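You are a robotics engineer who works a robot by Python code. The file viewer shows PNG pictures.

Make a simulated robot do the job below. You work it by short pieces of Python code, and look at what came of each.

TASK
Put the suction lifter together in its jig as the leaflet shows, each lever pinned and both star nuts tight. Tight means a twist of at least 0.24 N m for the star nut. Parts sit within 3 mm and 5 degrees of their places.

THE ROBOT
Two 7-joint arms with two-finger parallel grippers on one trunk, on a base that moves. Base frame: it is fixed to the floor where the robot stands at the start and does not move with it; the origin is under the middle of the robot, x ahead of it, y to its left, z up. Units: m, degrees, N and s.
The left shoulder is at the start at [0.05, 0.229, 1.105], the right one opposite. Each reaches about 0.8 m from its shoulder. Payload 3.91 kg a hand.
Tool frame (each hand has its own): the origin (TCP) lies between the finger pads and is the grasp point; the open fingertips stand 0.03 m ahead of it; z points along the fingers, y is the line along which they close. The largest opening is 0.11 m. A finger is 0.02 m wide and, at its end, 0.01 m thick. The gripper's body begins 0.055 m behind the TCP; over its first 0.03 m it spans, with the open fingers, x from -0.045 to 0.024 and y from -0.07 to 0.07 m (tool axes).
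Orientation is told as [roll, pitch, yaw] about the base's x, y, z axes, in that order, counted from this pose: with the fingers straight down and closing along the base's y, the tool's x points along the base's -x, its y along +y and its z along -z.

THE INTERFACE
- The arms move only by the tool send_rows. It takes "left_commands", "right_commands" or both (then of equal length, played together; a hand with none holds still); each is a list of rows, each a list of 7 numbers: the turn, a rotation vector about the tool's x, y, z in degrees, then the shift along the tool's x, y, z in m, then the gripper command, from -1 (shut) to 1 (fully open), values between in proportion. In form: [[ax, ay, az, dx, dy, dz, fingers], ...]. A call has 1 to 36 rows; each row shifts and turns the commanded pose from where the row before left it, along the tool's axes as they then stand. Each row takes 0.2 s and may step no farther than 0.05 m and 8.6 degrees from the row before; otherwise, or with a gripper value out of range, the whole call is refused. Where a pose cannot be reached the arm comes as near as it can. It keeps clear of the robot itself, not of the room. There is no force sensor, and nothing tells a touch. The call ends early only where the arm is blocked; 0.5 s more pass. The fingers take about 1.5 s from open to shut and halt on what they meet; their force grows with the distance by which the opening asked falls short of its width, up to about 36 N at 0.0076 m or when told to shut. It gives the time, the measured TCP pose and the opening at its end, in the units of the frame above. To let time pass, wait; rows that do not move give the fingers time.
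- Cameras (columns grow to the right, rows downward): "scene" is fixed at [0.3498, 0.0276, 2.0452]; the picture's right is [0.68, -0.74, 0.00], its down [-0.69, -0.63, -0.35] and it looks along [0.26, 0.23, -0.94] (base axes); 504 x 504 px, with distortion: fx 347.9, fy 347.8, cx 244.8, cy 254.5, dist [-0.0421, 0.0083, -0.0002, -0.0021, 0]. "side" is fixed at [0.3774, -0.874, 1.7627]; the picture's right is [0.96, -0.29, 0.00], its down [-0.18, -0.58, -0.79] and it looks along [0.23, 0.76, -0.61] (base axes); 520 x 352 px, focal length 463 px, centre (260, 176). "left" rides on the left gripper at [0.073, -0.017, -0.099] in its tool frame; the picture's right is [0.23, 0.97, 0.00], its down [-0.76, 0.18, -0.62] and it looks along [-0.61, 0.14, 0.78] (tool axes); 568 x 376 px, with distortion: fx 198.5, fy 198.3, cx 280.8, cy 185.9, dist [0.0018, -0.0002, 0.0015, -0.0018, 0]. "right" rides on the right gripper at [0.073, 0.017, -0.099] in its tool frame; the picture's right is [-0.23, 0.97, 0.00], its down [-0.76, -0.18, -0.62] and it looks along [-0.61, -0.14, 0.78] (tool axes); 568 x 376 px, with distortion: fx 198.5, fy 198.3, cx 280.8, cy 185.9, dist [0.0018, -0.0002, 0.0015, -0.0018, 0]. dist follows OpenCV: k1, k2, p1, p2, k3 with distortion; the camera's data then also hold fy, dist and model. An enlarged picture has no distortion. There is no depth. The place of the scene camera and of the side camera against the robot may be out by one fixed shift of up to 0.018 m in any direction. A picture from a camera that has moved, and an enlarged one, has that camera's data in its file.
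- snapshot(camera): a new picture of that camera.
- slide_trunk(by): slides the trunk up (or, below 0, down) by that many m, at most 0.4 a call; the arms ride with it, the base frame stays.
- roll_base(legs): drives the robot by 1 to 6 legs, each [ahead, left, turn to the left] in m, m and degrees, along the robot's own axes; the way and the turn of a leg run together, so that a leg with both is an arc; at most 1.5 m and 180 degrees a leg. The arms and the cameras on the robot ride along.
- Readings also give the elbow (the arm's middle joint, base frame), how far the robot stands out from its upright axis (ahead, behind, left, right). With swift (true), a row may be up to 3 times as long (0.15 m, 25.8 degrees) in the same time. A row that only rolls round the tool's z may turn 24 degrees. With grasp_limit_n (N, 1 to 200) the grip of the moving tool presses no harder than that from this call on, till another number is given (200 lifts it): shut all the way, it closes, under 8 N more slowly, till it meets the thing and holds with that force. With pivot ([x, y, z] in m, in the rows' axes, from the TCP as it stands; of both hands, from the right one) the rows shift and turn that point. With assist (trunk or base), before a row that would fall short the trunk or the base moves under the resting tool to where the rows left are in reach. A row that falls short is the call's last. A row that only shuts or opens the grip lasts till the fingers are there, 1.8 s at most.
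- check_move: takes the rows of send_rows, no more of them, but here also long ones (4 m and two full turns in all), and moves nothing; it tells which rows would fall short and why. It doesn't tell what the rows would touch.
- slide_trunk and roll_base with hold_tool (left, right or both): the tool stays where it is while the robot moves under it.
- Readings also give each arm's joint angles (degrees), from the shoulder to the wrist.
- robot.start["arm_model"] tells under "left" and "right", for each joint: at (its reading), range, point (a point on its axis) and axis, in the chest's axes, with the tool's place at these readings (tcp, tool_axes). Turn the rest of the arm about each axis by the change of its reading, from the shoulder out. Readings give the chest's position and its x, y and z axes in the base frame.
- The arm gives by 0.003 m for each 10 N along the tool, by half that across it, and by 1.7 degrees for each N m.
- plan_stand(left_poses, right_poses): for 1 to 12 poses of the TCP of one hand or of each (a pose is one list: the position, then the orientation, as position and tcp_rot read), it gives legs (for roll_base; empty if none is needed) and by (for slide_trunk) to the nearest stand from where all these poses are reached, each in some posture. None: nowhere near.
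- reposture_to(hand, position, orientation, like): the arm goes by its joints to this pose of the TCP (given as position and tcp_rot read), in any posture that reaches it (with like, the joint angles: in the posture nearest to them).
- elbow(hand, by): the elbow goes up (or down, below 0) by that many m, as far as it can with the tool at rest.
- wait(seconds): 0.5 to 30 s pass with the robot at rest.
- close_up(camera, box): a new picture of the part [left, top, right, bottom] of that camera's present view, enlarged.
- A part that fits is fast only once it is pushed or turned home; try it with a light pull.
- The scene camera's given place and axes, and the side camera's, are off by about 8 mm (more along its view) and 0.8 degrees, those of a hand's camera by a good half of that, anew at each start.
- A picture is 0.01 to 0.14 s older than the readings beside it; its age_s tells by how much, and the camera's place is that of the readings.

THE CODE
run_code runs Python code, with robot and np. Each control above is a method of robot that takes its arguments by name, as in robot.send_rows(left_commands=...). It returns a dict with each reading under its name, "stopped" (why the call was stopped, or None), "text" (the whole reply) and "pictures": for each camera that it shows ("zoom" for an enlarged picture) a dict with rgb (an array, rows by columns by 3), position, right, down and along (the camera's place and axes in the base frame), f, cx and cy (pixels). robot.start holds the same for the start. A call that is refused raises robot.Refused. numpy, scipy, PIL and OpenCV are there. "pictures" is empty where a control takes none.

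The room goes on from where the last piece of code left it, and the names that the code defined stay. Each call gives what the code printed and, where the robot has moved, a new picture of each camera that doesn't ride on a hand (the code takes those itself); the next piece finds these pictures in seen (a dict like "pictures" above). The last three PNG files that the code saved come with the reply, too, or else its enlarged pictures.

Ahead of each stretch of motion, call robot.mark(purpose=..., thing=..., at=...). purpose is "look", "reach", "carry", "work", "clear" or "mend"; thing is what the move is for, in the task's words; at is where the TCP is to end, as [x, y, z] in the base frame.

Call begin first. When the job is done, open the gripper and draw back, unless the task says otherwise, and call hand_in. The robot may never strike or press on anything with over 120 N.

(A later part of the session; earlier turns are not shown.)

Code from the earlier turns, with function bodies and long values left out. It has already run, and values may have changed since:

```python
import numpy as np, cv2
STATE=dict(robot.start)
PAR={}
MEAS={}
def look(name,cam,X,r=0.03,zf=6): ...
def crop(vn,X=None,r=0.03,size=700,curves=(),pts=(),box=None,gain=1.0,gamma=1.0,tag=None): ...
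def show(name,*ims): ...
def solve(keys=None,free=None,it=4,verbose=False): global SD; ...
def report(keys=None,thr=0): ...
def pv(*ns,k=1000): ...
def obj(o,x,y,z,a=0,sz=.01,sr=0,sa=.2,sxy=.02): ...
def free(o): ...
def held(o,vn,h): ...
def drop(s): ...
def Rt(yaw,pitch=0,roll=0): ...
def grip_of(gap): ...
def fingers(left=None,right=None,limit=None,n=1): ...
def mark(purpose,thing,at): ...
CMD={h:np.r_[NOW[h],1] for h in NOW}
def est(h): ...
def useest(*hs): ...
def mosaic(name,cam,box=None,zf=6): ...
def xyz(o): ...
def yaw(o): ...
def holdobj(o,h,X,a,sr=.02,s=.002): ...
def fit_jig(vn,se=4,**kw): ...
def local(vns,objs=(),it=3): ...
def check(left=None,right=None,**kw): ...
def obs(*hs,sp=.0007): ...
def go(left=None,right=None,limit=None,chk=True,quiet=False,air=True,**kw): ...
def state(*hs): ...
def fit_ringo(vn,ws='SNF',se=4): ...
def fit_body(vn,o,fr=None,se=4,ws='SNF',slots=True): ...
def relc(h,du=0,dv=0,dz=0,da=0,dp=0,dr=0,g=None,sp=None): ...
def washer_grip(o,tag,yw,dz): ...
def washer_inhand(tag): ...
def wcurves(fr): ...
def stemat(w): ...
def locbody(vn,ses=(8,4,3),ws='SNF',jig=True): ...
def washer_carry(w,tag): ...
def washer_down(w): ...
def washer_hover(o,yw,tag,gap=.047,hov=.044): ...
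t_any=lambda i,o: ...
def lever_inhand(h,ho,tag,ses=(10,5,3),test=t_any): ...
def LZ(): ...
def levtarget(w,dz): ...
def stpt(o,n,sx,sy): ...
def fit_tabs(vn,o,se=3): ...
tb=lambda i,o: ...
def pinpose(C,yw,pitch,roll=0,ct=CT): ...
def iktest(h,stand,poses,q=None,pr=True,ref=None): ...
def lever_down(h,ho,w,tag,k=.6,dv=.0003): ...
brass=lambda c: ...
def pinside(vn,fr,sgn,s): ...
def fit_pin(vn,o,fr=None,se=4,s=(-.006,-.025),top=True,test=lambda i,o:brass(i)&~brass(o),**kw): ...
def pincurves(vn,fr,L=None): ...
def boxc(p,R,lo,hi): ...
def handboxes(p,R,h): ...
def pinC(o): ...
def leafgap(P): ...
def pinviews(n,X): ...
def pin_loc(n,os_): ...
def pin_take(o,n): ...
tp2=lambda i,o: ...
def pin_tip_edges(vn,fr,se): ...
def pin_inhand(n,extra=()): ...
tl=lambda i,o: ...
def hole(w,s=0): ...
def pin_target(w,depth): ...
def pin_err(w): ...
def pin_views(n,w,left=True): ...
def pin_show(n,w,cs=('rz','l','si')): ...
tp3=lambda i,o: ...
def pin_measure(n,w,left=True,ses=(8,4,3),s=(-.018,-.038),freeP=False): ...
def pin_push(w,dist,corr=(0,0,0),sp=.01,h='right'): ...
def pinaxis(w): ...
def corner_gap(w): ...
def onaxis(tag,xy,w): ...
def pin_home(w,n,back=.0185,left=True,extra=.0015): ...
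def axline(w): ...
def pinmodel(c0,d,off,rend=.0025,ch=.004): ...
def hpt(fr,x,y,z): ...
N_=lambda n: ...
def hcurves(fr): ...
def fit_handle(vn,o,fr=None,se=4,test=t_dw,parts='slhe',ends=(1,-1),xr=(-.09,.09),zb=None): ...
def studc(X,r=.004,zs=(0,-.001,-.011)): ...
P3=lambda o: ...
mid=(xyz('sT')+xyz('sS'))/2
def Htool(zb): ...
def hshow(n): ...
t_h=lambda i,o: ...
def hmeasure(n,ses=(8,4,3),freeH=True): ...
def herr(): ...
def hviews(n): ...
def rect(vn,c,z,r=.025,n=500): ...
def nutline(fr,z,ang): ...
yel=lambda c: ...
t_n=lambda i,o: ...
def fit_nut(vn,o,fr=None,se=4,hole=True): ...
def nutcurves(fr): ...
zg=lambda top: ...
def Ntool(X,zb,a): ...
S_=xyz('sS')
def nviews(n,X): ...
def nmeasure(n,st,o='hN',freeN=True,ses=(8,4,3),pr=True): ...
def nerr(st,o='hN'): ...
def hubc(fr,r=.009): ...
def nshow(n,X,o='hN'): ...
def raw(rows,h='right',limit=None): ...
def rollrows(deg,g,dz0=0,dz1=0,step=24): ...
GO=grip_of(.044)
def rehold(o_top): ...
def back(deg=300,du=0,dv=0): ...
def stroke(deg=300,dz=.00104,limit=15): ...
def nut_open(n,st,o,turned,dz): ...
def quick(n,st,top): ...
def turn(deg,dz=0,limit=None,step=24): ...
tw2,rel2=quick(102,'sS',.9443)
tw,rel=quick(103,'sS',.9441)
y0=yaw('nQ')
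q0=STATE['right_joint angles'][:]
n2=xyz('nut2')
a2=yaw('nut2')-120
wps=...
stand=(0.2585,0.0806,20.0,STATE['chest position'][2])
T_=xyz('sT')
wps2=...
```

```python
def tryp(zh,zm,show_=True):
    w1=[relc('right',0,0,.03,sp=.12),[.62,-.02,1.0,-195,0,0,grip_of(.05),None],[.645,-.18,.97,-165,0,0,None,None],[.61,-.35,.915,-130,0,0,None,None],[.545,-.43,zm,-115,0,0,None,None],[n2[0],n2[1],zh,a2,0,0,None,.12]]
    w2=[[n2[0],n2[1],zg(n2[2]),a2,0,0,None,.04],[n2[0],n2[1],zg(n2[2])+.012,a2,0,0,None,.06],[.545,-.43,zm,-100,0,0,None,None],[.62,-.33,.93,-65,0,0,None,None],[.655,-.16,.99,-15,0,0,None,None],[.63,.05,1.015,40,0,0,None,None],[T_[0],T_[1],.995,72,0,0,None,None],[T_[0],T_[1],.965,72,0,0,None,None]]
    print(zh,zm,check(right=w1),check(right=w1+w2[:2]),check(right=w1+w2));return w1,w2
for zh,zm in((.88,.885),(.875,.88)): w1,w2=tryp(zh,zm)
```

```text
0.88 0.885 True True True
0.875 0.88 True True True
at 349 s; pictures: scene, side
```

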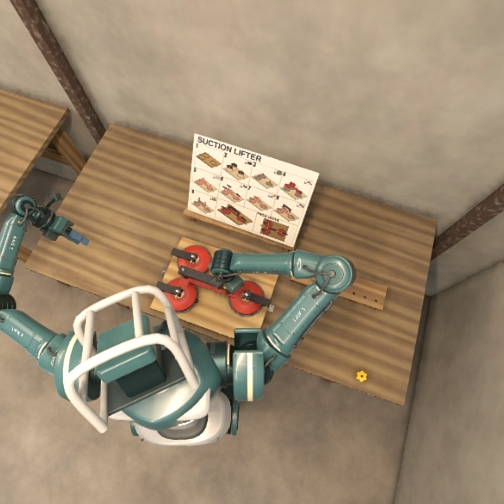

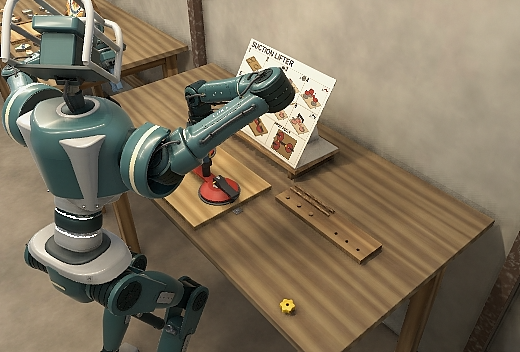

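```python
mark('clear','star nut',(S_[0],S_[1],.99))
raw([[0,0,0,0,0,0,GO]]);tw2,rel2=quick(104,'sS',.9441);print('spring back',tw-tw2,'nut moved',(yaw('nQ')-y0+30)%60-30,np.round(np.array(STATE['right_joint angles'])-q0,2));yS=yaw('nQ')
w1,w2=tryp(.879,.885)
mark('reach','star nut',(n2[0],n2[1],zg(n2[2])))
go(right=w1)
look('rz105','right',n2,.035,6)
for se in(12,6,3):
    fit_nut('rz105','nut2',se=se);local(['rz105'])
report([k for k in MEAS if MEAS[k]['v']=='rz105']);obs('right');state('right');print('nut in tool',np.round(est('right')[1].T@(n2-est('right')[0])*1e3,2))
X=np.r_[mid[:2],.9];look('l105','left',X,.13,6);look('sc105','scene',X,.15,6);look('si105','side',X,.15,6)
show('a.png',crop('rz105',n2,.035,500,curves=nutcurves(free('nut2'))),crop('sc105',X,.14,500,curves=hcurves(free('HB'))),crop('si105',X,.14,500,curves=hcurves(free('HB'))))
```

```text
cmd yaw -208.6 | wrist lag -0.04 (reading -0.07) | nut lag in hand 1.94 | gap 0.0441 | q7 128.3 | fit 80 | top 0.9450
spring back 1.085289762797828 nut moved -0.5260823478940324 [ 0.1 -0.2 -0.1 -0.1  0.1 -0.1  1.1]
0.879 0.885 True True True
right [ 0.4775 -0.463   0.8789] [-110.3   -0.1   -0.1] err [-0.7  0.4 -0.1] [-0.2 -0.1 -0.1] gap 0.0497 [57, 147, -99, 115, -73, 55, -89] elb [ 0.25 -0.36  1.24]
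t 353.9 base [0.256 0.076] 20.1 chest z 1.1064 stopped None
   rz105:nut2:top 47 med 0.32 mean -0.07
   rz105:nut2:bot 33 med 0.40 mean -0.32
   rz105:nut2:hole 30 med 0.66 mean 0.69
right [ 0.478  -0.4635  0.8773] [-110.3   -0.1   -0.1] err [ 0.  -0.1 -0.4] [-0.1 -0.1 -0.1] gap 0.0497 [57, 147, -99, 115, -73, 55, -89] elb [ 0.25 -0.36  1.24]
t 353.9 base [0.256 0.076] 20.1 chest z 1.1064 stopped None
nut in tool [ 0.22  0.21 41.31]
at 354 s; pictures: scene, side, a.png
```

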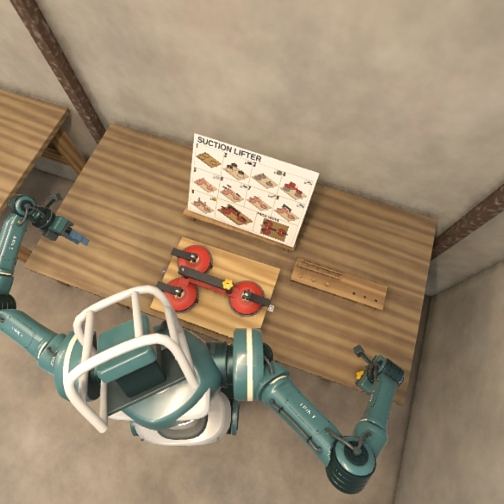

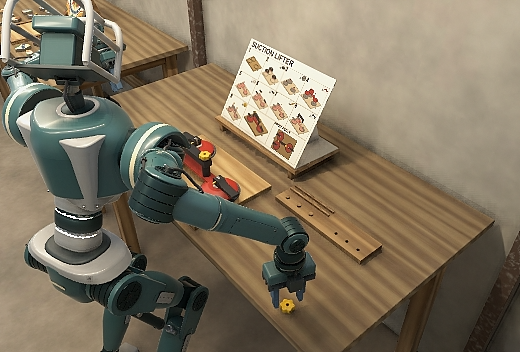

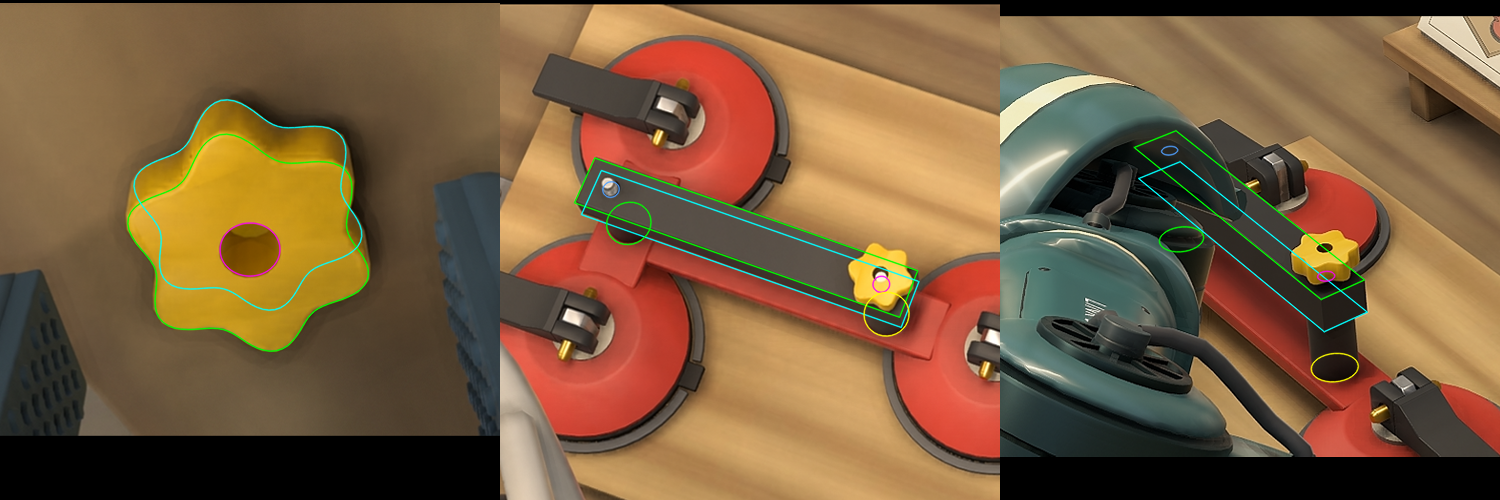

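```python
go(right=[[n2[0],n2[1],zg(n2[2])+.008,a2,0,0,grip_of(.044),.06],[n2[0],n2[1],zg(n2[2])-.0005,a2,0,0,grip_of(.042),.025]],quiet=True)
look('rz106','right',n2,.035,6)
for se in(8,4,3):
    fit_nut('rz106','nut2',se=se);local(['rz106'])
useest('right');state('right');t=est('right')[1].T@(n2-est('right')[0]);print('nut in tool',np.round(t*1e3,2))
if abs(t[0])<.0012:
    fingers(right=-1,limit=20)
    look('rz107','right',n2,.035,6)
    drop(':hN:');holdobj('hN','right',n2,yaw('nut2'),sr=.01,s=.001)
    for se in(10,4,3):
        fit_nut('rz107','hN',held('hN','rz107','right'),se=se);solve([k for k in MEAS if MEAS[k]['v']=='rz107'],free=lambda n:n.startswith('hN.'))
    report([k for k in MEAS if MEAS[k]['v']=='rz107']);pv('hN.x','hN.y','hN.z');print(np.degrees([PAR['hN.'+k] for k in('a','rx','ry')]))
    T_=xyz('sT');tg=Ntool(T_,T_[2]+.005,72);print(tg)
    mark('carry','star nut',Ntool(T_,T_[2]-.006,72)[:3])
    wps=[relc('right',0,0,.014,sp=.06),[.545,-.43,.885,-100,0,0,None,None],[.62,-.33,.93,-65,0,0,None,None],[.655,-.16,.995,-15,0,0,None,None],[.635,.05,1.015,40,0,0,None,None],[tg[0]+.003,tg[1]-.02,1.002,70,0,0,None,None],[*tg[:2],.99,72,0,0,None,.06],[*tg,None,.03]]
    go(right=wps)
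    nviews(108,T_);e=nmeasure(108,'sT');pv('hN.x','hN.y','hN.z');nshow(108,T_)
else: show('a.png',crop('rz106',n2,.035,500,curves=nutcurves(free('nut2'))))
```

```text
right [ 0.4779 -0.4645  0.8526] [-110.3   -0.1   -0.2] err [-0.1 -0.8  0.1] [-0.1 -0.  -0.1] gap 0.0415 [58, 144, -103, 114, -76, 51, -88] elb [ 0.26 -0.37  1.23]
t 355.4 base [0.256 0.076] 20.1 chest z 1.1064 stopped None
nut in tool [ 1.13 -0.01 16.55]
gaps 0.0421 0.0297 t 356.6 None
   rz107:hN:top 34 med 0.29 mean 0.24
   rz107:hN:bot 33 med 0.44 mean -0.13
   rz107:hN:hole 22 med 0.53 mean 0.52
hN.x=-1.15(0.07) hN.y=0.05(0.03) hN.z=-16.71(0.13)
[120.1673   0.1387  -0.3115]
[np.float64(0.600435459294243), np.float64(0.20889419442056156), np.float64(0.9776857569793032), 72, 0, 0]
right [0.6002 0.2081 0.98  ] [72.1  0.  -0.1] err [-0.2 -0.8  2.4] [ 0.1  0.  -0.1] gap 0.0299 [94, 16, -82, 107, -84, 98, -141] elb [ 0.69 -0.07  1.13]
t 363.3 base [0.256 0.076] 20.1 chest z 1.1062 stopped None
   r108:HB:s1 20 med 0.35 mean 0.27
   r108:HB:s-1 18 med 0.43 mean 0.29
   l108:HB:s1 5 med 1.47 mean 1.33
   l108:HB:s-1 16 med 1.66 mean 1.38
   rz108:hN:top 33 med 0.31 mean 0.08
   rz108:hN:bot 31 med 0.52 mean -0.25
   l108:hN:top 24 med 0.56 mean 0.13
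   l108:hN:bot 29 med 0.33 mean -0.02
   sc108:hN:bot 13 med 0.41 mean 0.49
   rz108:HB:s1 6 med 0.32 mean -0.31
   rz108:HB:s-1 3 med 1.88 mean 1.55
right [0.5986 0.2093 0.9796] [72.2  0.1 -0.3] err [-1.7  0.9  0.5] [ 0.2  0.2 -0.3] gap 0.0299 [94, 16, -82, 107, -84, 98, -141] elb [ 0.69 -0.07  1.13]
t 363.3 base [0.256 0.076] 20.1 chest z 1.1062 stopped None
hub-stud mm [-1.73  0.37  6.73] tilt [-0.    0.15] nut top 0.9627 yaw -167.5 | tcp-stud [-1.48  1.53 41.42]
hN.x=-1.09(0.05) hN.y=-0.02(0.04) hN.z=-16.90(0.07)
at 363 s; pictures: scene, side, a.png
```

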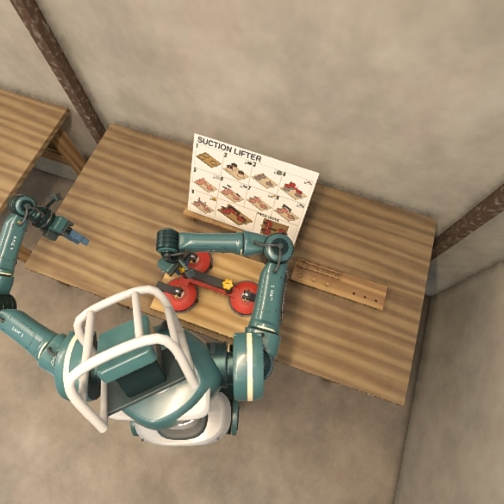

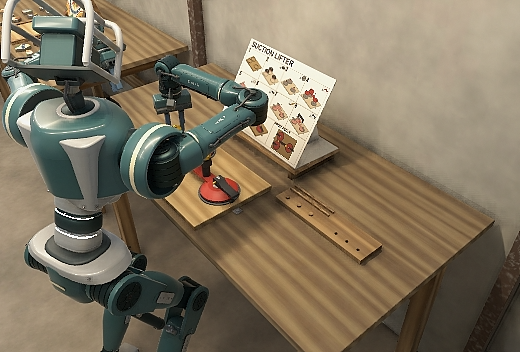

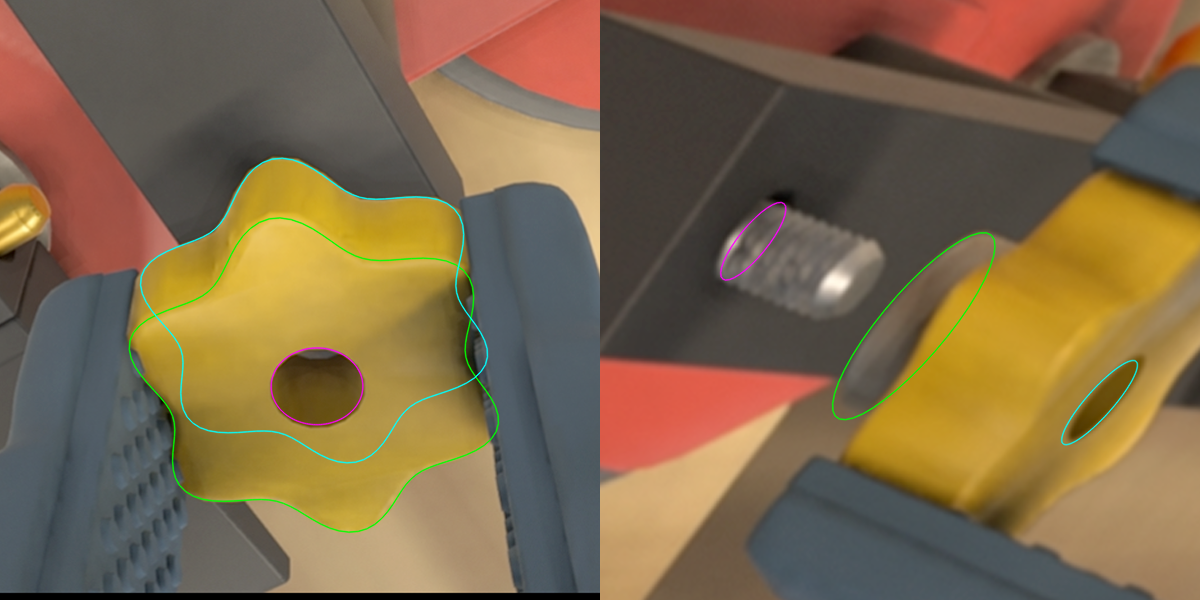

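```python
for k in [k for k in MEAS if ':HB:' in k]: del MEAS[k]
vs=['l105','si105','sc105']
p_=xyz('HB');obj('HB',*p_,yaw('HB'),sz=.001,sr=.01,sxy=.001,sa=.01)
for se in(5,3):
    for vn in vs: fit_handle(vn,'HB',se=se,test=t_h,parts='sle')
    fit_body('l105','B',se=se,slots=False);fit_ringo('l105',se=se);fit_jig('l105',se)
    local(vs,['HB'])
print('HB',xyz('HB'),yaw('HB'),np.degrees([PAR['HB.rx'],PAR['HB.ry']]))
e=nmeasure(108,'sT')
show('a.png',crop('sc105',T_,.01,450,curves=studc(T_)),crop('l105',T_,.01,450,curves=studc(T_)),crop('l108',T_,.015,550,curves=studc(T_)+hubc(held('hN','l108','right'),.0098)))
```

```text
HB [0.6002 0.1275 0.9262] -90.6366160211562 [-0.1529  0.0579]
   rz108:hN:top 34 med 0.28 mean -0.17
   rz108:hN:bot 30 med 0.45 mean -0.43
   l108:hN:top 24 med 0.39 mean 0.21
   l108:hN:bot 30 med 0.20 mean -0.05
   sc108:hN:bot 12 med 0.36 mean -0.19
   r108:HB:s1 20 med 0.09 mean -0.01
   r108:HB:s-1 18 med 0.13 mean 0.04
   l108:HB:s1 3 med 2.71 mean 2.48
   l108:HB:s-1 16 med 0.10 mean 0.08
   rz108:HB:s1 6 med 0.22 mean 0.23
   rz108:HB:s-1 3 med 0.14 mean -0.12
right [0.5995 0.2087 0.9798] [72.2  0.1 -0. ] err [-0.8  0.3  0.7] [ 0.2  0.2 -0. ] gap 0.0299 [94, 16, -82, 107, -84, 98, -141] elb [ 0.69 -0.07  1.13]
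t 363.3 base [0.256 0.076] 20.1 chest z 1.1062 stopped None
hub-stud mm [-0.87  0.01  6.64] tilt [ 0.05 -0.04] nut top 0.9626 yaw -167.5 | tcp-stud [-0.56  0.93 41.63]
at 363 s; pictures: a.png
```

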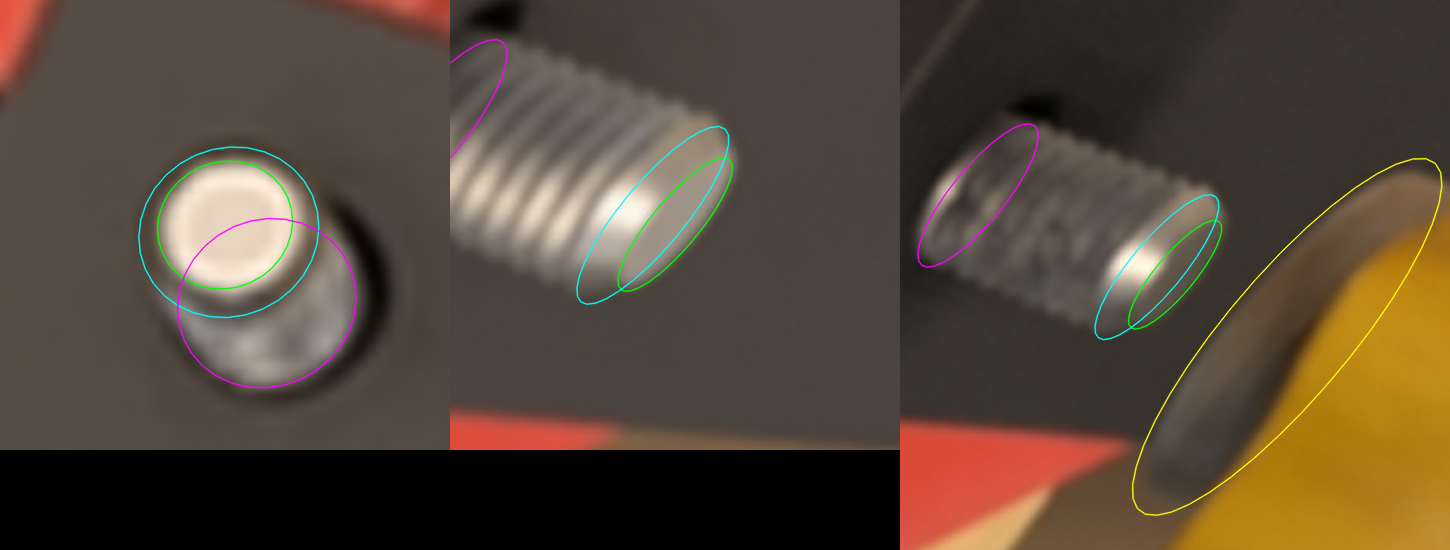

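```python
PAR['sT.x']+=.0002;PAR['sT.y']-=.0002;T_=xyz('sT')
go(right=[relc('right',.0009,-.0002,-.004,sp=.015),relc('right',.0009,-.0002,-.0105,sp=.01)],blend=1,air=False,quiet=True)
nviews(109,T_);e=nmeasure(109,'sT',pr=False)
if e[2]<-.003:
    dz=-(.0062+e[2])-.0022
    go(right=[relc('right',0,0,dz,sp=.01)],blend=1,air=False,quiet=True)
    nviews(110,T_);e=nmeasure(110,'sT',pr=False);nshow(110,T_);print(CMD['right'])
else: nshow(109,T_)
```

```text
right [0.6004 0.209  0.9679] [72.2  0.1 -0. ] err [-0.7  0.7 -0.7] [ 0.1  0.2 -0. ] gap 0.0299 [92, 16, -82, 107, -85, 97, -141] elb [ 0.69 -0.07  1.12]
t 364.7 base [0.256 0.076] 20.1 chest z 1.1062 stopped None
hub-stud mm [-0.16  0.44 -5.27] tilt [0.18 0.06] nut top 0.9507 yaw -167.6 | tcp-stud [ 0.2   1.4  29.75]
camera pose changed 0.00021776081714450115
right [0.6005 0.2086 0.9668] [72.1  0.1 -0.1] err [-0.6  0.3  1.3] [ 0.1  0.1 -0. ] gap 0.0299 [92, 16, -83, 107, -86, 97, -141] elb [ 0.69 -0.08  1.12]
t 365.4 base [0.256 0.076] 20.1 chest z 1.1063 stopped None
hub-stud mm [-0.05  0.02 -6.43] tilt [0.03 0.17] nut top 0.9496 yaw -167.6 | tcp-stud [ 0.29  0.94 28.61]
[ 0.6011  0.2083  0.9655 72.0256 -0.047  -0.0026 -1.    ]
at 366 s; pictures: scene, side, a.png
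```

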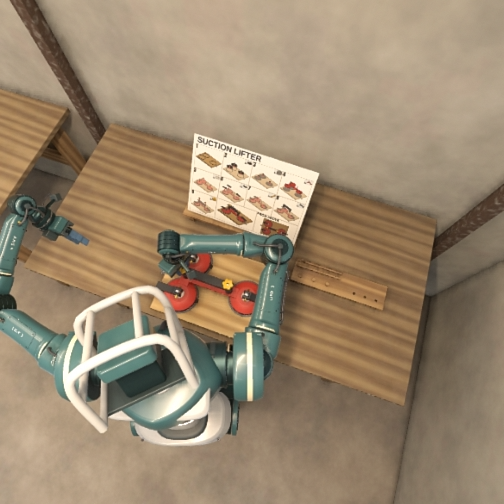

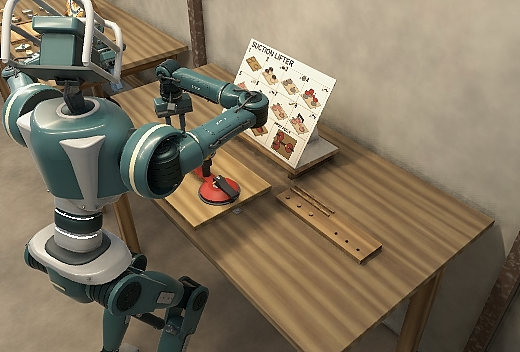

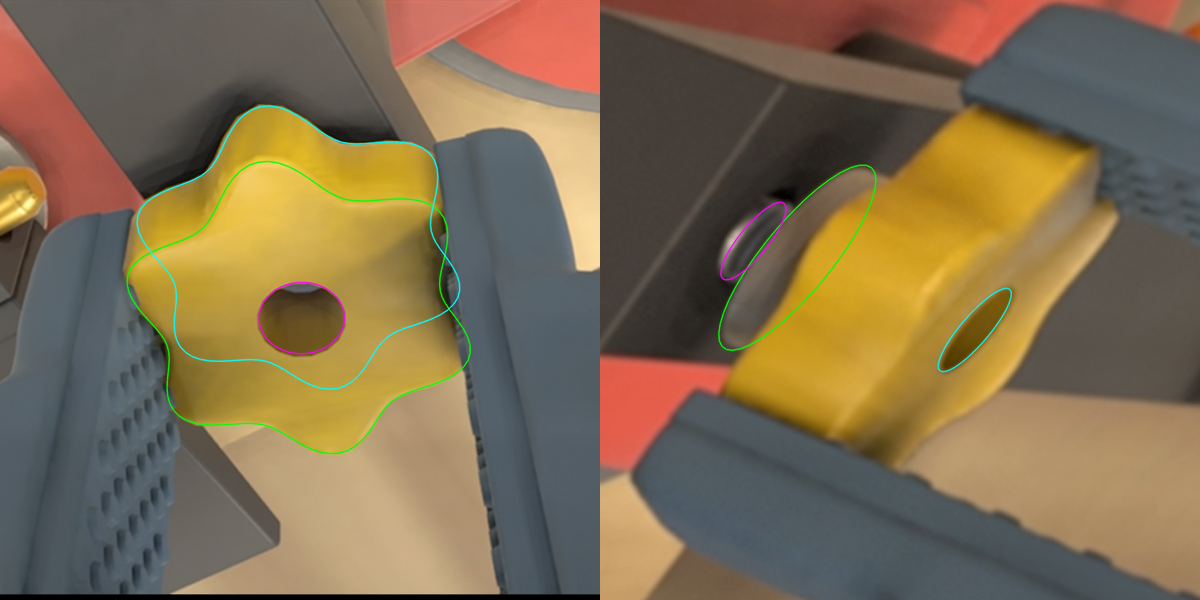

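```python
mark('work','star nut',(T_[0],T_[1],.9616))
t=Rt(*CMD['right'][3:6]).T@[-.0004,-.0008,0]
rows=[[0,0,-7.4,0,0,0,-1],[0,0,-7.3,0,0,0,-1],[0,0,-7.3,0,0,0,-1]]+rollrows(300,-1,dz0=.0003,dz1=-.0002,step=22)
rows[0][3:5]=t[:2]
print(robot.check_move(right_commands=[[float(x) for x in r] for r in rows])['text'][:300])
raw(rows,limit=20);state('right')
back(300)
obj('nT',*T_[:2],.9496,-167.6+22,sz=.001,sr=.01,sxy=.001,sa=.1)
rel=nut_open(111,'sT','nT',300,.00104);nshow(111,T_,'nT')
```

```text
every row is in reach
right [0.5996 0.2075 0.9645] [-206.1   -0.    -0. ] err [-1.1  0.  -0.9] [-0.1 -0.   0. ] gap 0.0299 [102, 17, -94, 108, -79, 86, 136] elb [ 0.68 -0.08  1.17]
t 369.6 base [0.256 0.076] 20.1 chest z 1.1067 stopped None
right [0.5997 0.2091 0.9645] [94.2 -0.   0.3] err [-1.   1.6 -0.8] [0.2 0.  0.3] gap 0.0434 [92, 16, -82, 107, -86, 97, -163] elb [ 0.69 -0.08  1.11]
t 373.3 base [0.256 0.076] 20.1 chest z 1.1059 stopped None
hub-stud mm [ 0.03 -0.16 -7.4 ] tilt [-0.08 -0.01] nut top 0.9486 yaw -86.2 | tcp-stud [-0.53  1.49 26.35]
nut vs hand -0.4
at 373 s; pictures: scene, side, a.png
```

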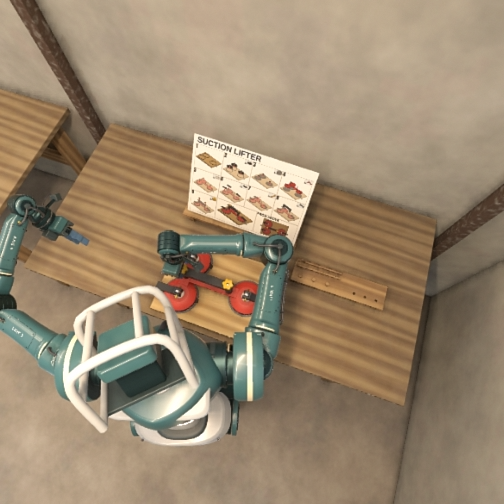

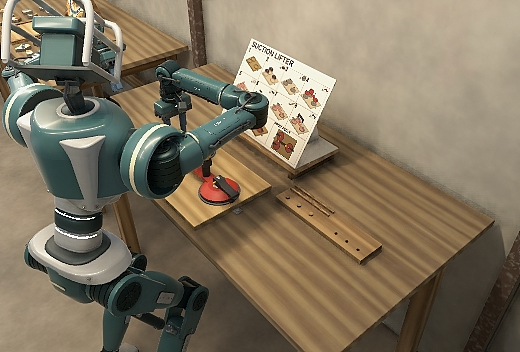

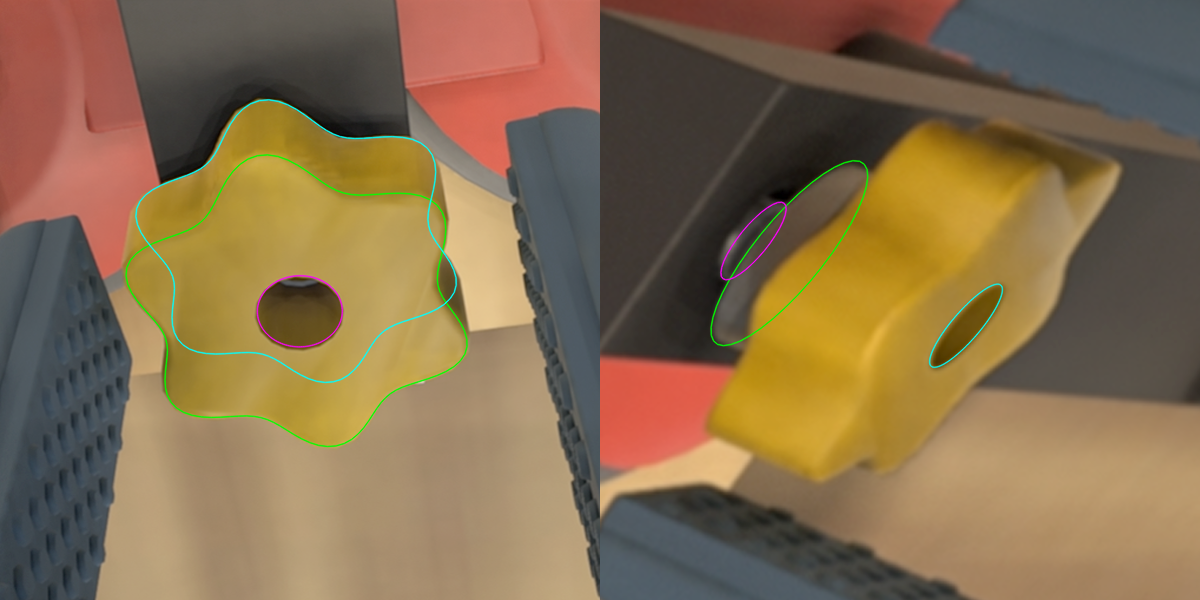

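```python
t=Rt(*CMD['right'][3:6]).T@[.0002,-.0008,0]
raw([[0,0,0,t[0],t[1],0,grip_of(.04)],[0,0,0,0,0,0,-1]]+rollrows(300,-1,dz0=.0005,dz1=.0005),limit=15);state('right');back()
rel=nut_open(112,'sT','nT',300,.00104);n=112
for n_ in(113,114):
    if abs(rel)>3: break
    stroke();state('right');back();rel=nut_open(n_,'sT','nT',300,.00104);n=n_
nshow(n,T_,'nT')
```

```text
right [0.5994 0.2075 0.9637] [-206.    -0.1    0. ] err [-1.6  0.8 -0.6] [-0.  -0.1  0. ] gap 0.0296 [102, 17, -93, 108, -79, 87, 136] elb [ 0.69 -0.08  1.17]
t 377.6 base [0.256 0.076] 20.1 chest z 1.1076 stopped None
right [0.6002 0.2079 0.9641] [94.2 -0.   0. ] err [-0.7  1.2 -0.3] [0.1 0.  0. ] gap 0.0440 [92, 16, -82, 108, -86, 97, -163] elb [ 0.69 -0.08  1.12]
t 381.2 base [0.256 0.076] 20.1 chest z 1.1049 stopped None
hub-stud mm [ 0.03 -0.15 -8.44] tilt [-0.03  0.03] nut top 0.9475 yaw -25.9 | tcp-stud [-0.02  0.32 25.89]
nut vs hand -0.1
right [0.5992 0.2078 0.9643] [-206.2    0.    -0. ] err [-1.7  1.1  1. ] [-0.2  0.   0. ] gap 0.0298 [102, 17, -93, 108, -79, 88, 136] elb [ 0.68 -0.08  1.16]
t 385.6 base [0.256 0.076] 20.1 chest z 1.1006 stopped None
right [0.5997 0.2073 0.9621] [94.  -0.1  0.3] err [-1.2  0.6 -1.2] [-0.  -0.   0.3] gap 0.0440 [91, 16, -81, 108, -86, 98, -162] elb [ 0.69 -0.08  1.11]
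t 389.5 base [0.256 0.076] 20.1 chest z 1.1021 stopped None
hub-stud mm [ 0.02 -0.15 -9.44] tilt [0.03 0.02] nut top 0.9465 yaw 33.9 | tcp-stud [-0.48 -0.36 23.91]
nut vs hand -0.1
right [0.6    0.2081 0.9602] [-206.2   -0.    -0.1] err [-0.9  1.4 -2. ] [-0.2 -0.  -0.1] gap 0.0300 [101, 17, -92, 108, -80, 88, 137] elb [ 0.69 -0.08  1.16]
t 393.8 base [0.256 0.076] 20.1 chest z 1.1002 stopped None
right [0.6008 0.2075 0.9623] [94.3  0.1  0.1] err [-0.2  0.9  0. ] [0.3 0.1 0.1] gap 0.0440 [91, 16, -81, 107, -86, 98, -163] elb [ 0.69 -0.07  1.11]
t 397.5 base [0.256 0.076] 20.1 chest z 1.1001 stopped None
hub-stud mm [  0.03  -0.13 -10.62] tilt [-0.08  0.12] nut top 0.9454 yaw 93.7 | tcp-stud [ 0.54 -0.07 24.13]
nut vs hand -0.6
at 397 s; pictures: scene, side, a.png
```

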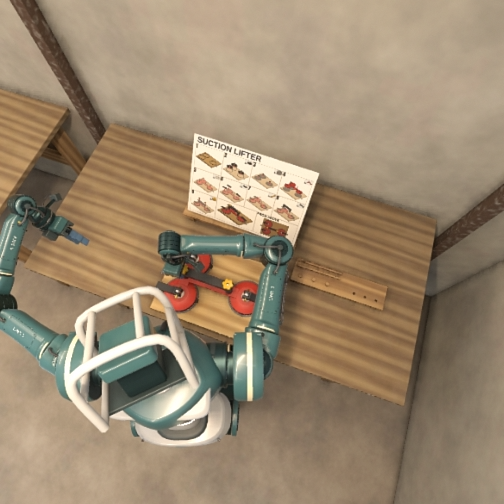

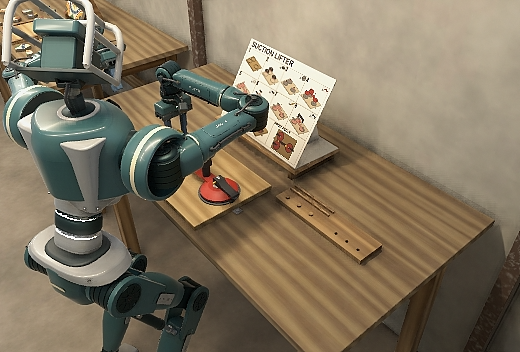

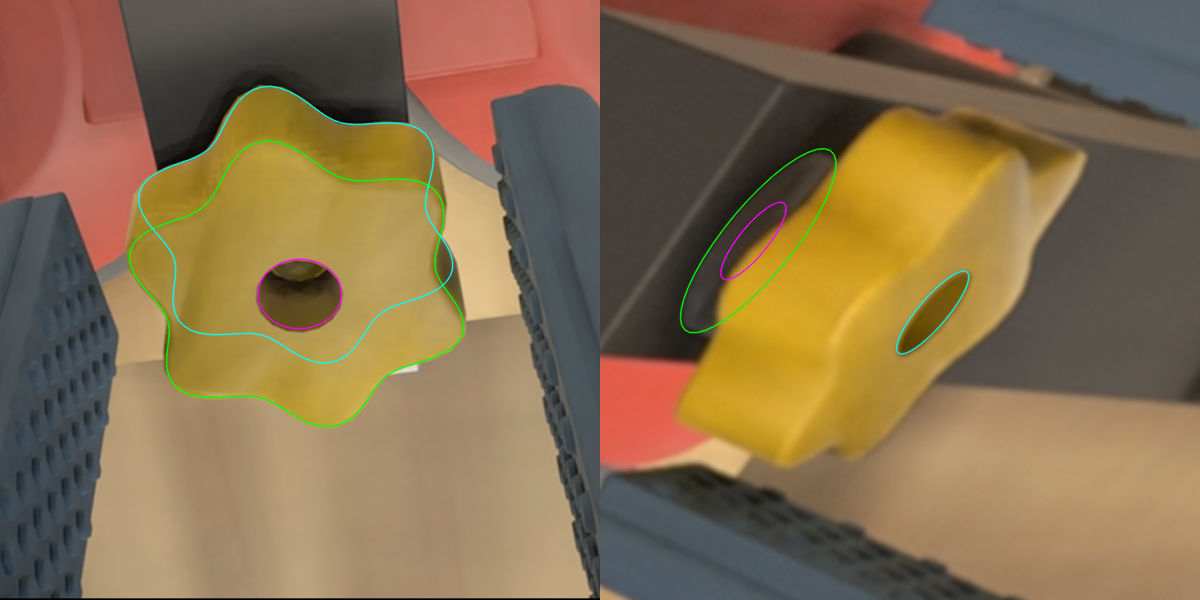

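```python
stroke(250,dz=.0008,limit=20);n=115
tw,rel=quick(n,'sT',.9446)
while tw<.85 and abs(rel)<5 and STATE['right_joint angles'][6]<163:
    room=168-STATE['right_joint angles'][6]
    step=min(max((1.0-max(tw,0))/.019*.6,8),32,room);n+=1
    turn(step,step=17);tw,rel=quick(n,'sT',.9444)
y0=yaw('nQ');q0=STATE['right_joint angles'][:];state('right')
show('a.png',crop('rz%d'%n,T_+[0,0,.006],.03,600,curves=nutcurves(free('nQ')),gamma=.7));print(n)
```

```text
cmd yaw -156.0 | wrist lag 0.05 (reading 0.17) | nut lag in hand 0.10 | gap 0.0295 | q7 86.8 | fit 59 | top 0.9451
cmd yaw -185.9 | wrist lag 0.11 (reading 0.18) | nut lag in hand 0.09 | gap 0.0295 | q7 116.4 | fit 57 | top 0.9452
camera pose changed 0.0004666959068404688
cmd yaw -213.9 | wrist lag 0.33 (reading 0.46) | nut lag in hand 0.08 | gap 0.0298 | q7 143.8 | fit 80 | top 0.9450
cmd yaw -234.9 | wrist lag 0.45 (reading 0.35) | nut lag in hand 0.95 | gap 0.0298 | q7 164.8 | fit 65 | top 0.9452
right [0.6005 0.208  0.9612] [-234.5   -0.    -0. ] err [-0.4  1.3 -0.3] [ 0.4  0.  -0. ] gap 0.0298 [102, 17, -92, 108, -78, 87, 165] elb [ 0.68 -0.08  1.16]
t 405.0 base [0.256 0.076] 20.1 chest z 1.0947 stopped None
118
at 405 s; pictures: scene, side, a.png
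```

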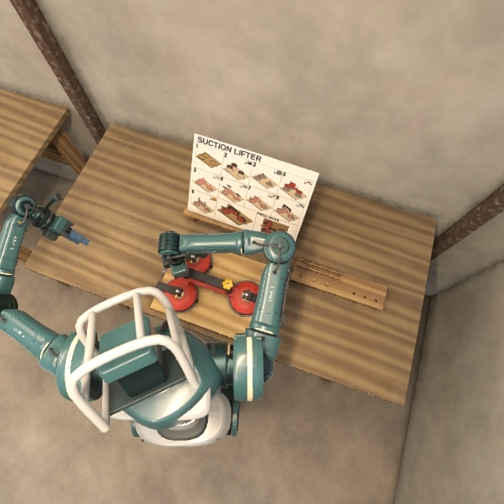

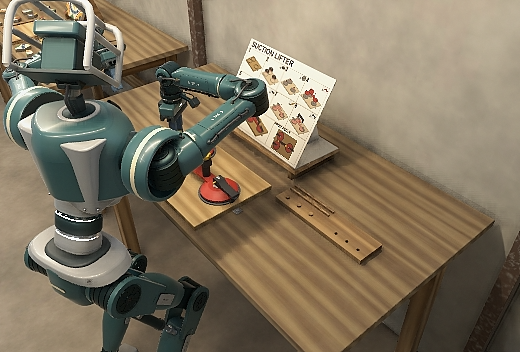

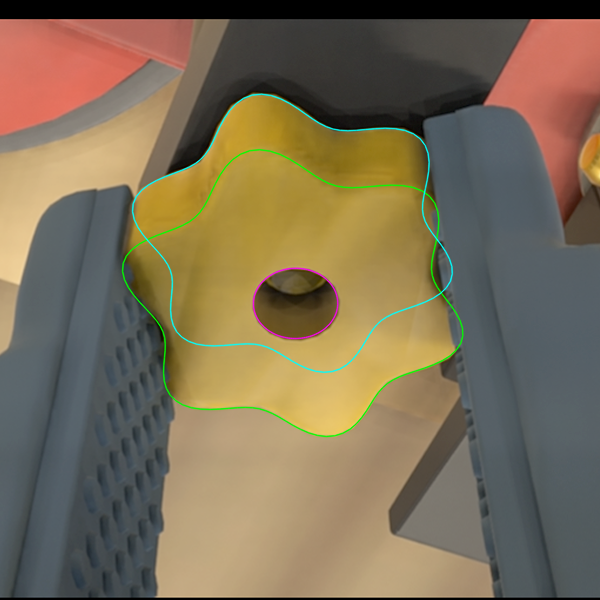

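```python
raw([[0,0,0,0,0,0,GO]]+rollrows(-61.4,GO))
raw([[0,0,0,0,0,0,-1]]+[[0,0,7.5,0,0,0,-1]]*3,limit=20);n=119
tw,rel=quick(n,'sT',.9443)
while tw<.9 and abs(rel)<5 and STATE['right_joint angles'][6]<160:
    n+=1;turn(8 if tw>.7 else 16);tw,rel=quick(n,'sT',.9443)
y0=yaw('nQ');q0=STATE['right_joint angles'][:];state('right')
show('a.png',crop('rz%d'%n,T_+[0,0,.006],.03,600,curves=nutcurves(free('nQ')),gamma=.7));print(n)
```

```text
cmd yaw -196.0 | wrist lag 0.92 (reading 0.85) | nut lag in hand 1.17 | gap 0.0299 | q7 125.7 | fit 57 | top 0.9452
right [0.6004 0.2078 0.9611] [-195.1   -0.2    0. ] err [-0.6  1.1 -0.4] [ 0.9 -0.2  0.1] gap 0.0299 [101, 17, -91, 107, -80, 89, 126] elb [ 0.69 -0.08  1.15]
t 408.4 base [0.256 0.076] 20.1 chest z 1.0951 stopped None
119
at 408 s; pictures: scene, side, a.png
```

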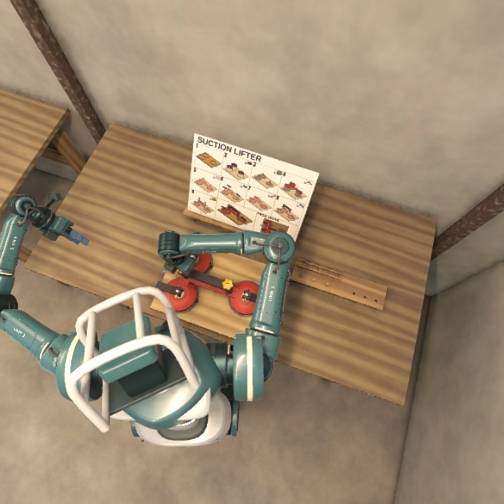

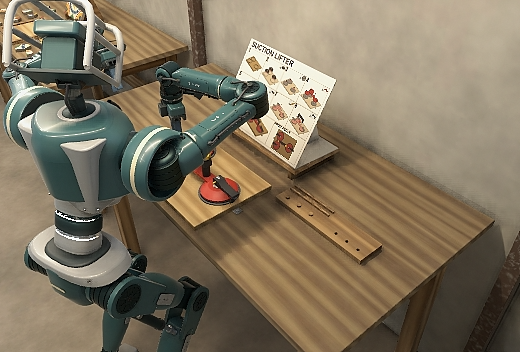

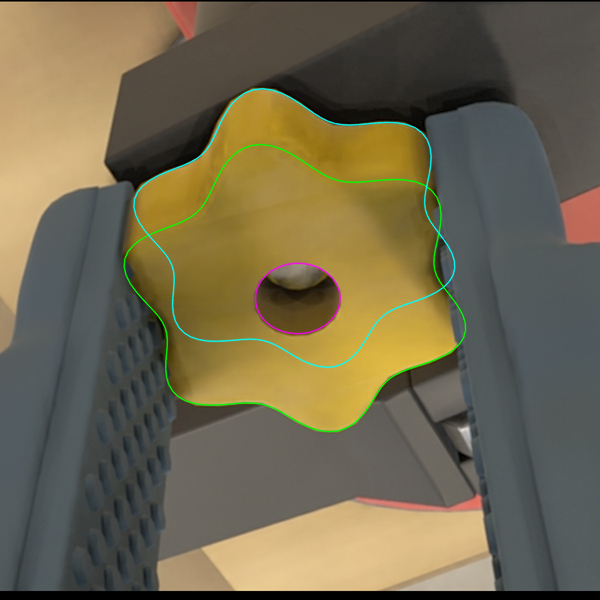

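```python
mark('clear','star nut',(0.66,-0.14,1.06))
raw([[0,0,0,0,0,0,GO]]);tw2,rel2=quick(120,'sT',.9443);sb=tw-tw2;print('spring back',sb,'nut moved',(yaw('nQ')-y0+30)%60-30,np.round(np.array(STATE['right_joint angles'])-q0,2));yT=yaw('nQ')
if sb>.72:
    go(right=[relc('right',0,0,.035,sp=.12),[.61,.17,1.04,-190,0,0,grip_of(.07),None],[.66,-.14,1.06,-150,0,0,1,None]],limit=200)
    X=np.array([.6,.11,.87])
    mosaic('sc121','scene',[140,225,290,345],6);mosaic('r121','right',None,4);look('l121','left',X,.2,6);look('si121','side',X,.22,6)
    show('a.png',crop('sc121',X,.22,1000))
    show('b.png',crop('r121',size=1100))
    show('c.png',crop('l121',X,.2,700),crop('si121',X,.2,700))
else: show('a.png',crop('rz120',T_,.03,500))
```

```text
cmd yaw -196.0 | wrist lag 0.20 (reading 0.25) | nut lag in hand 1.45 | gap 0.0437 | q7 126.3 | fit 84 | top 0.9453
spring back 0.7196826848024216 nut moved -0.4310203445232048 [ 0.   0.  -0.1  0.   0.1  0.   0.6]
at 409 s; pictures: scene, side, a.png
```

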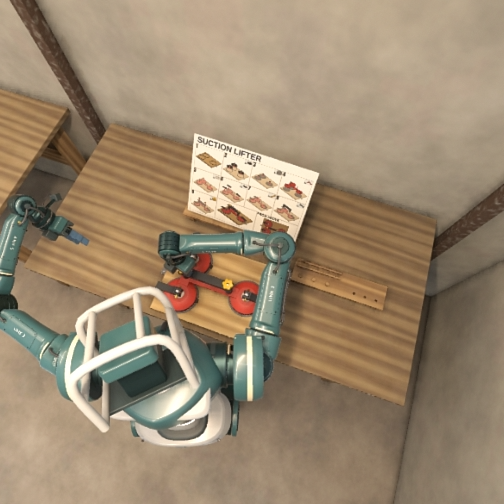

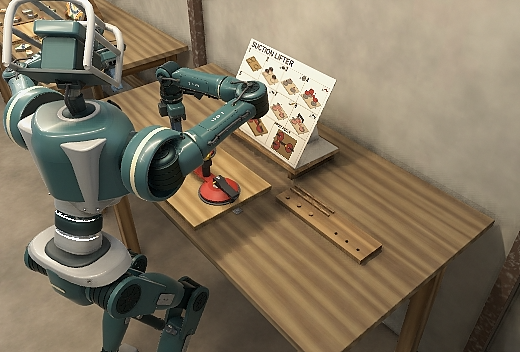

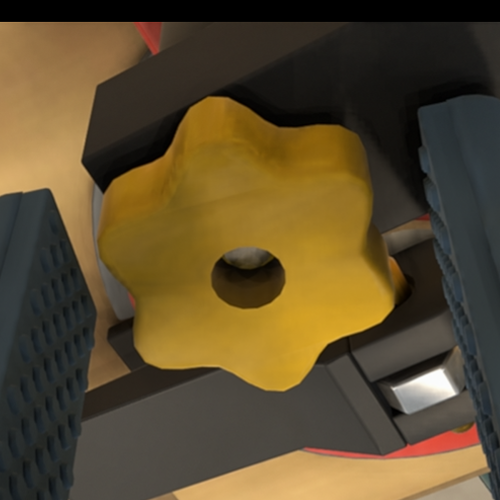

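```python
mark('work','star nut',(T_[0],T_[1],.9616))
raw([[0,0,0,0,0,0,-1]]+[[0,0,8.5,0,0,0,-1]]*2,limit=20)
tw,rel=quick(121,'sT',.9443);y0=yaw('nQ');q0=STATE['right_joint angles'][:]
mark('clear','star nut',(0.66,-0.14,1.06))
raw([[0,0,0,0,0,0,GO]]);tw2,rel2=quick(122,'sT',.9443);sb=tw-tw2;print('spring back',sb,'nut moved',(yaw('nQ')-y0+30)%60-30,np.round(np.array(STATE['right_joint angles'])-q0,2));yT=yaw('nQ')
if sb>.75:
    go(right=[relc('right',0,0,.035,sp=.12),[.61,.17,1.04,-205,0,0,grip_of(.07),None],[.66,-.14,1.06,-160,0,0,1,None]],limit=200)
    X=np.array([.6,.11,.87])
    mosaic('sc123','scene',[140,225,290,345],6);mosaic('r123','right',None,4);look('l123','left',X,.2,6);look('si123','side',X,.22,6)
    show('a.png',crop('sc123',X,.22,1000))
    show('b.png',crop('r123',size=1100))
    show('c.png',crop('l123',X,.2,700),crop('si123',X,.2,700))
else: show('a.png',crop('rz122',T_,.03,500))
```

```text
camera pose changed 0.0014188087758222247
cmd yaw -213.0 | wrist lag 1.08 (reading 1.25) | nut lag in hand 1.26 | gap 0.0300 | q7 142.1 | fit 71 | top 0.9447
cmd yaw -213.0 | wrist lag 0.31 (reading 0.35) | nut lag in hand 1.81 | gap 0.0435 | q7 142.8 | fit 92 | top 0.9452
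spring back 0.7719761273995118 nut moved -0.21515406572609663 [ 0.   0.2 -0.2  0.  -0.1 -0.1  0.7]
right [ 0.6618 -0.1421  1.0596] [-159.8   -0.1    0. ] err [ 1.8 -2.1 -0.4] [ 0.2 -0.1  0. ] gap 0.1098 [101, 83, -70, 126, -70, 114, 47] elb [ 0.54 -0.39  1.13]
t 414.9 base [0.256 0.076] 20.1 chest z 1.1069 stopped None
at 415 s; pictures: scene, side, a.png, b.png, c.png
```

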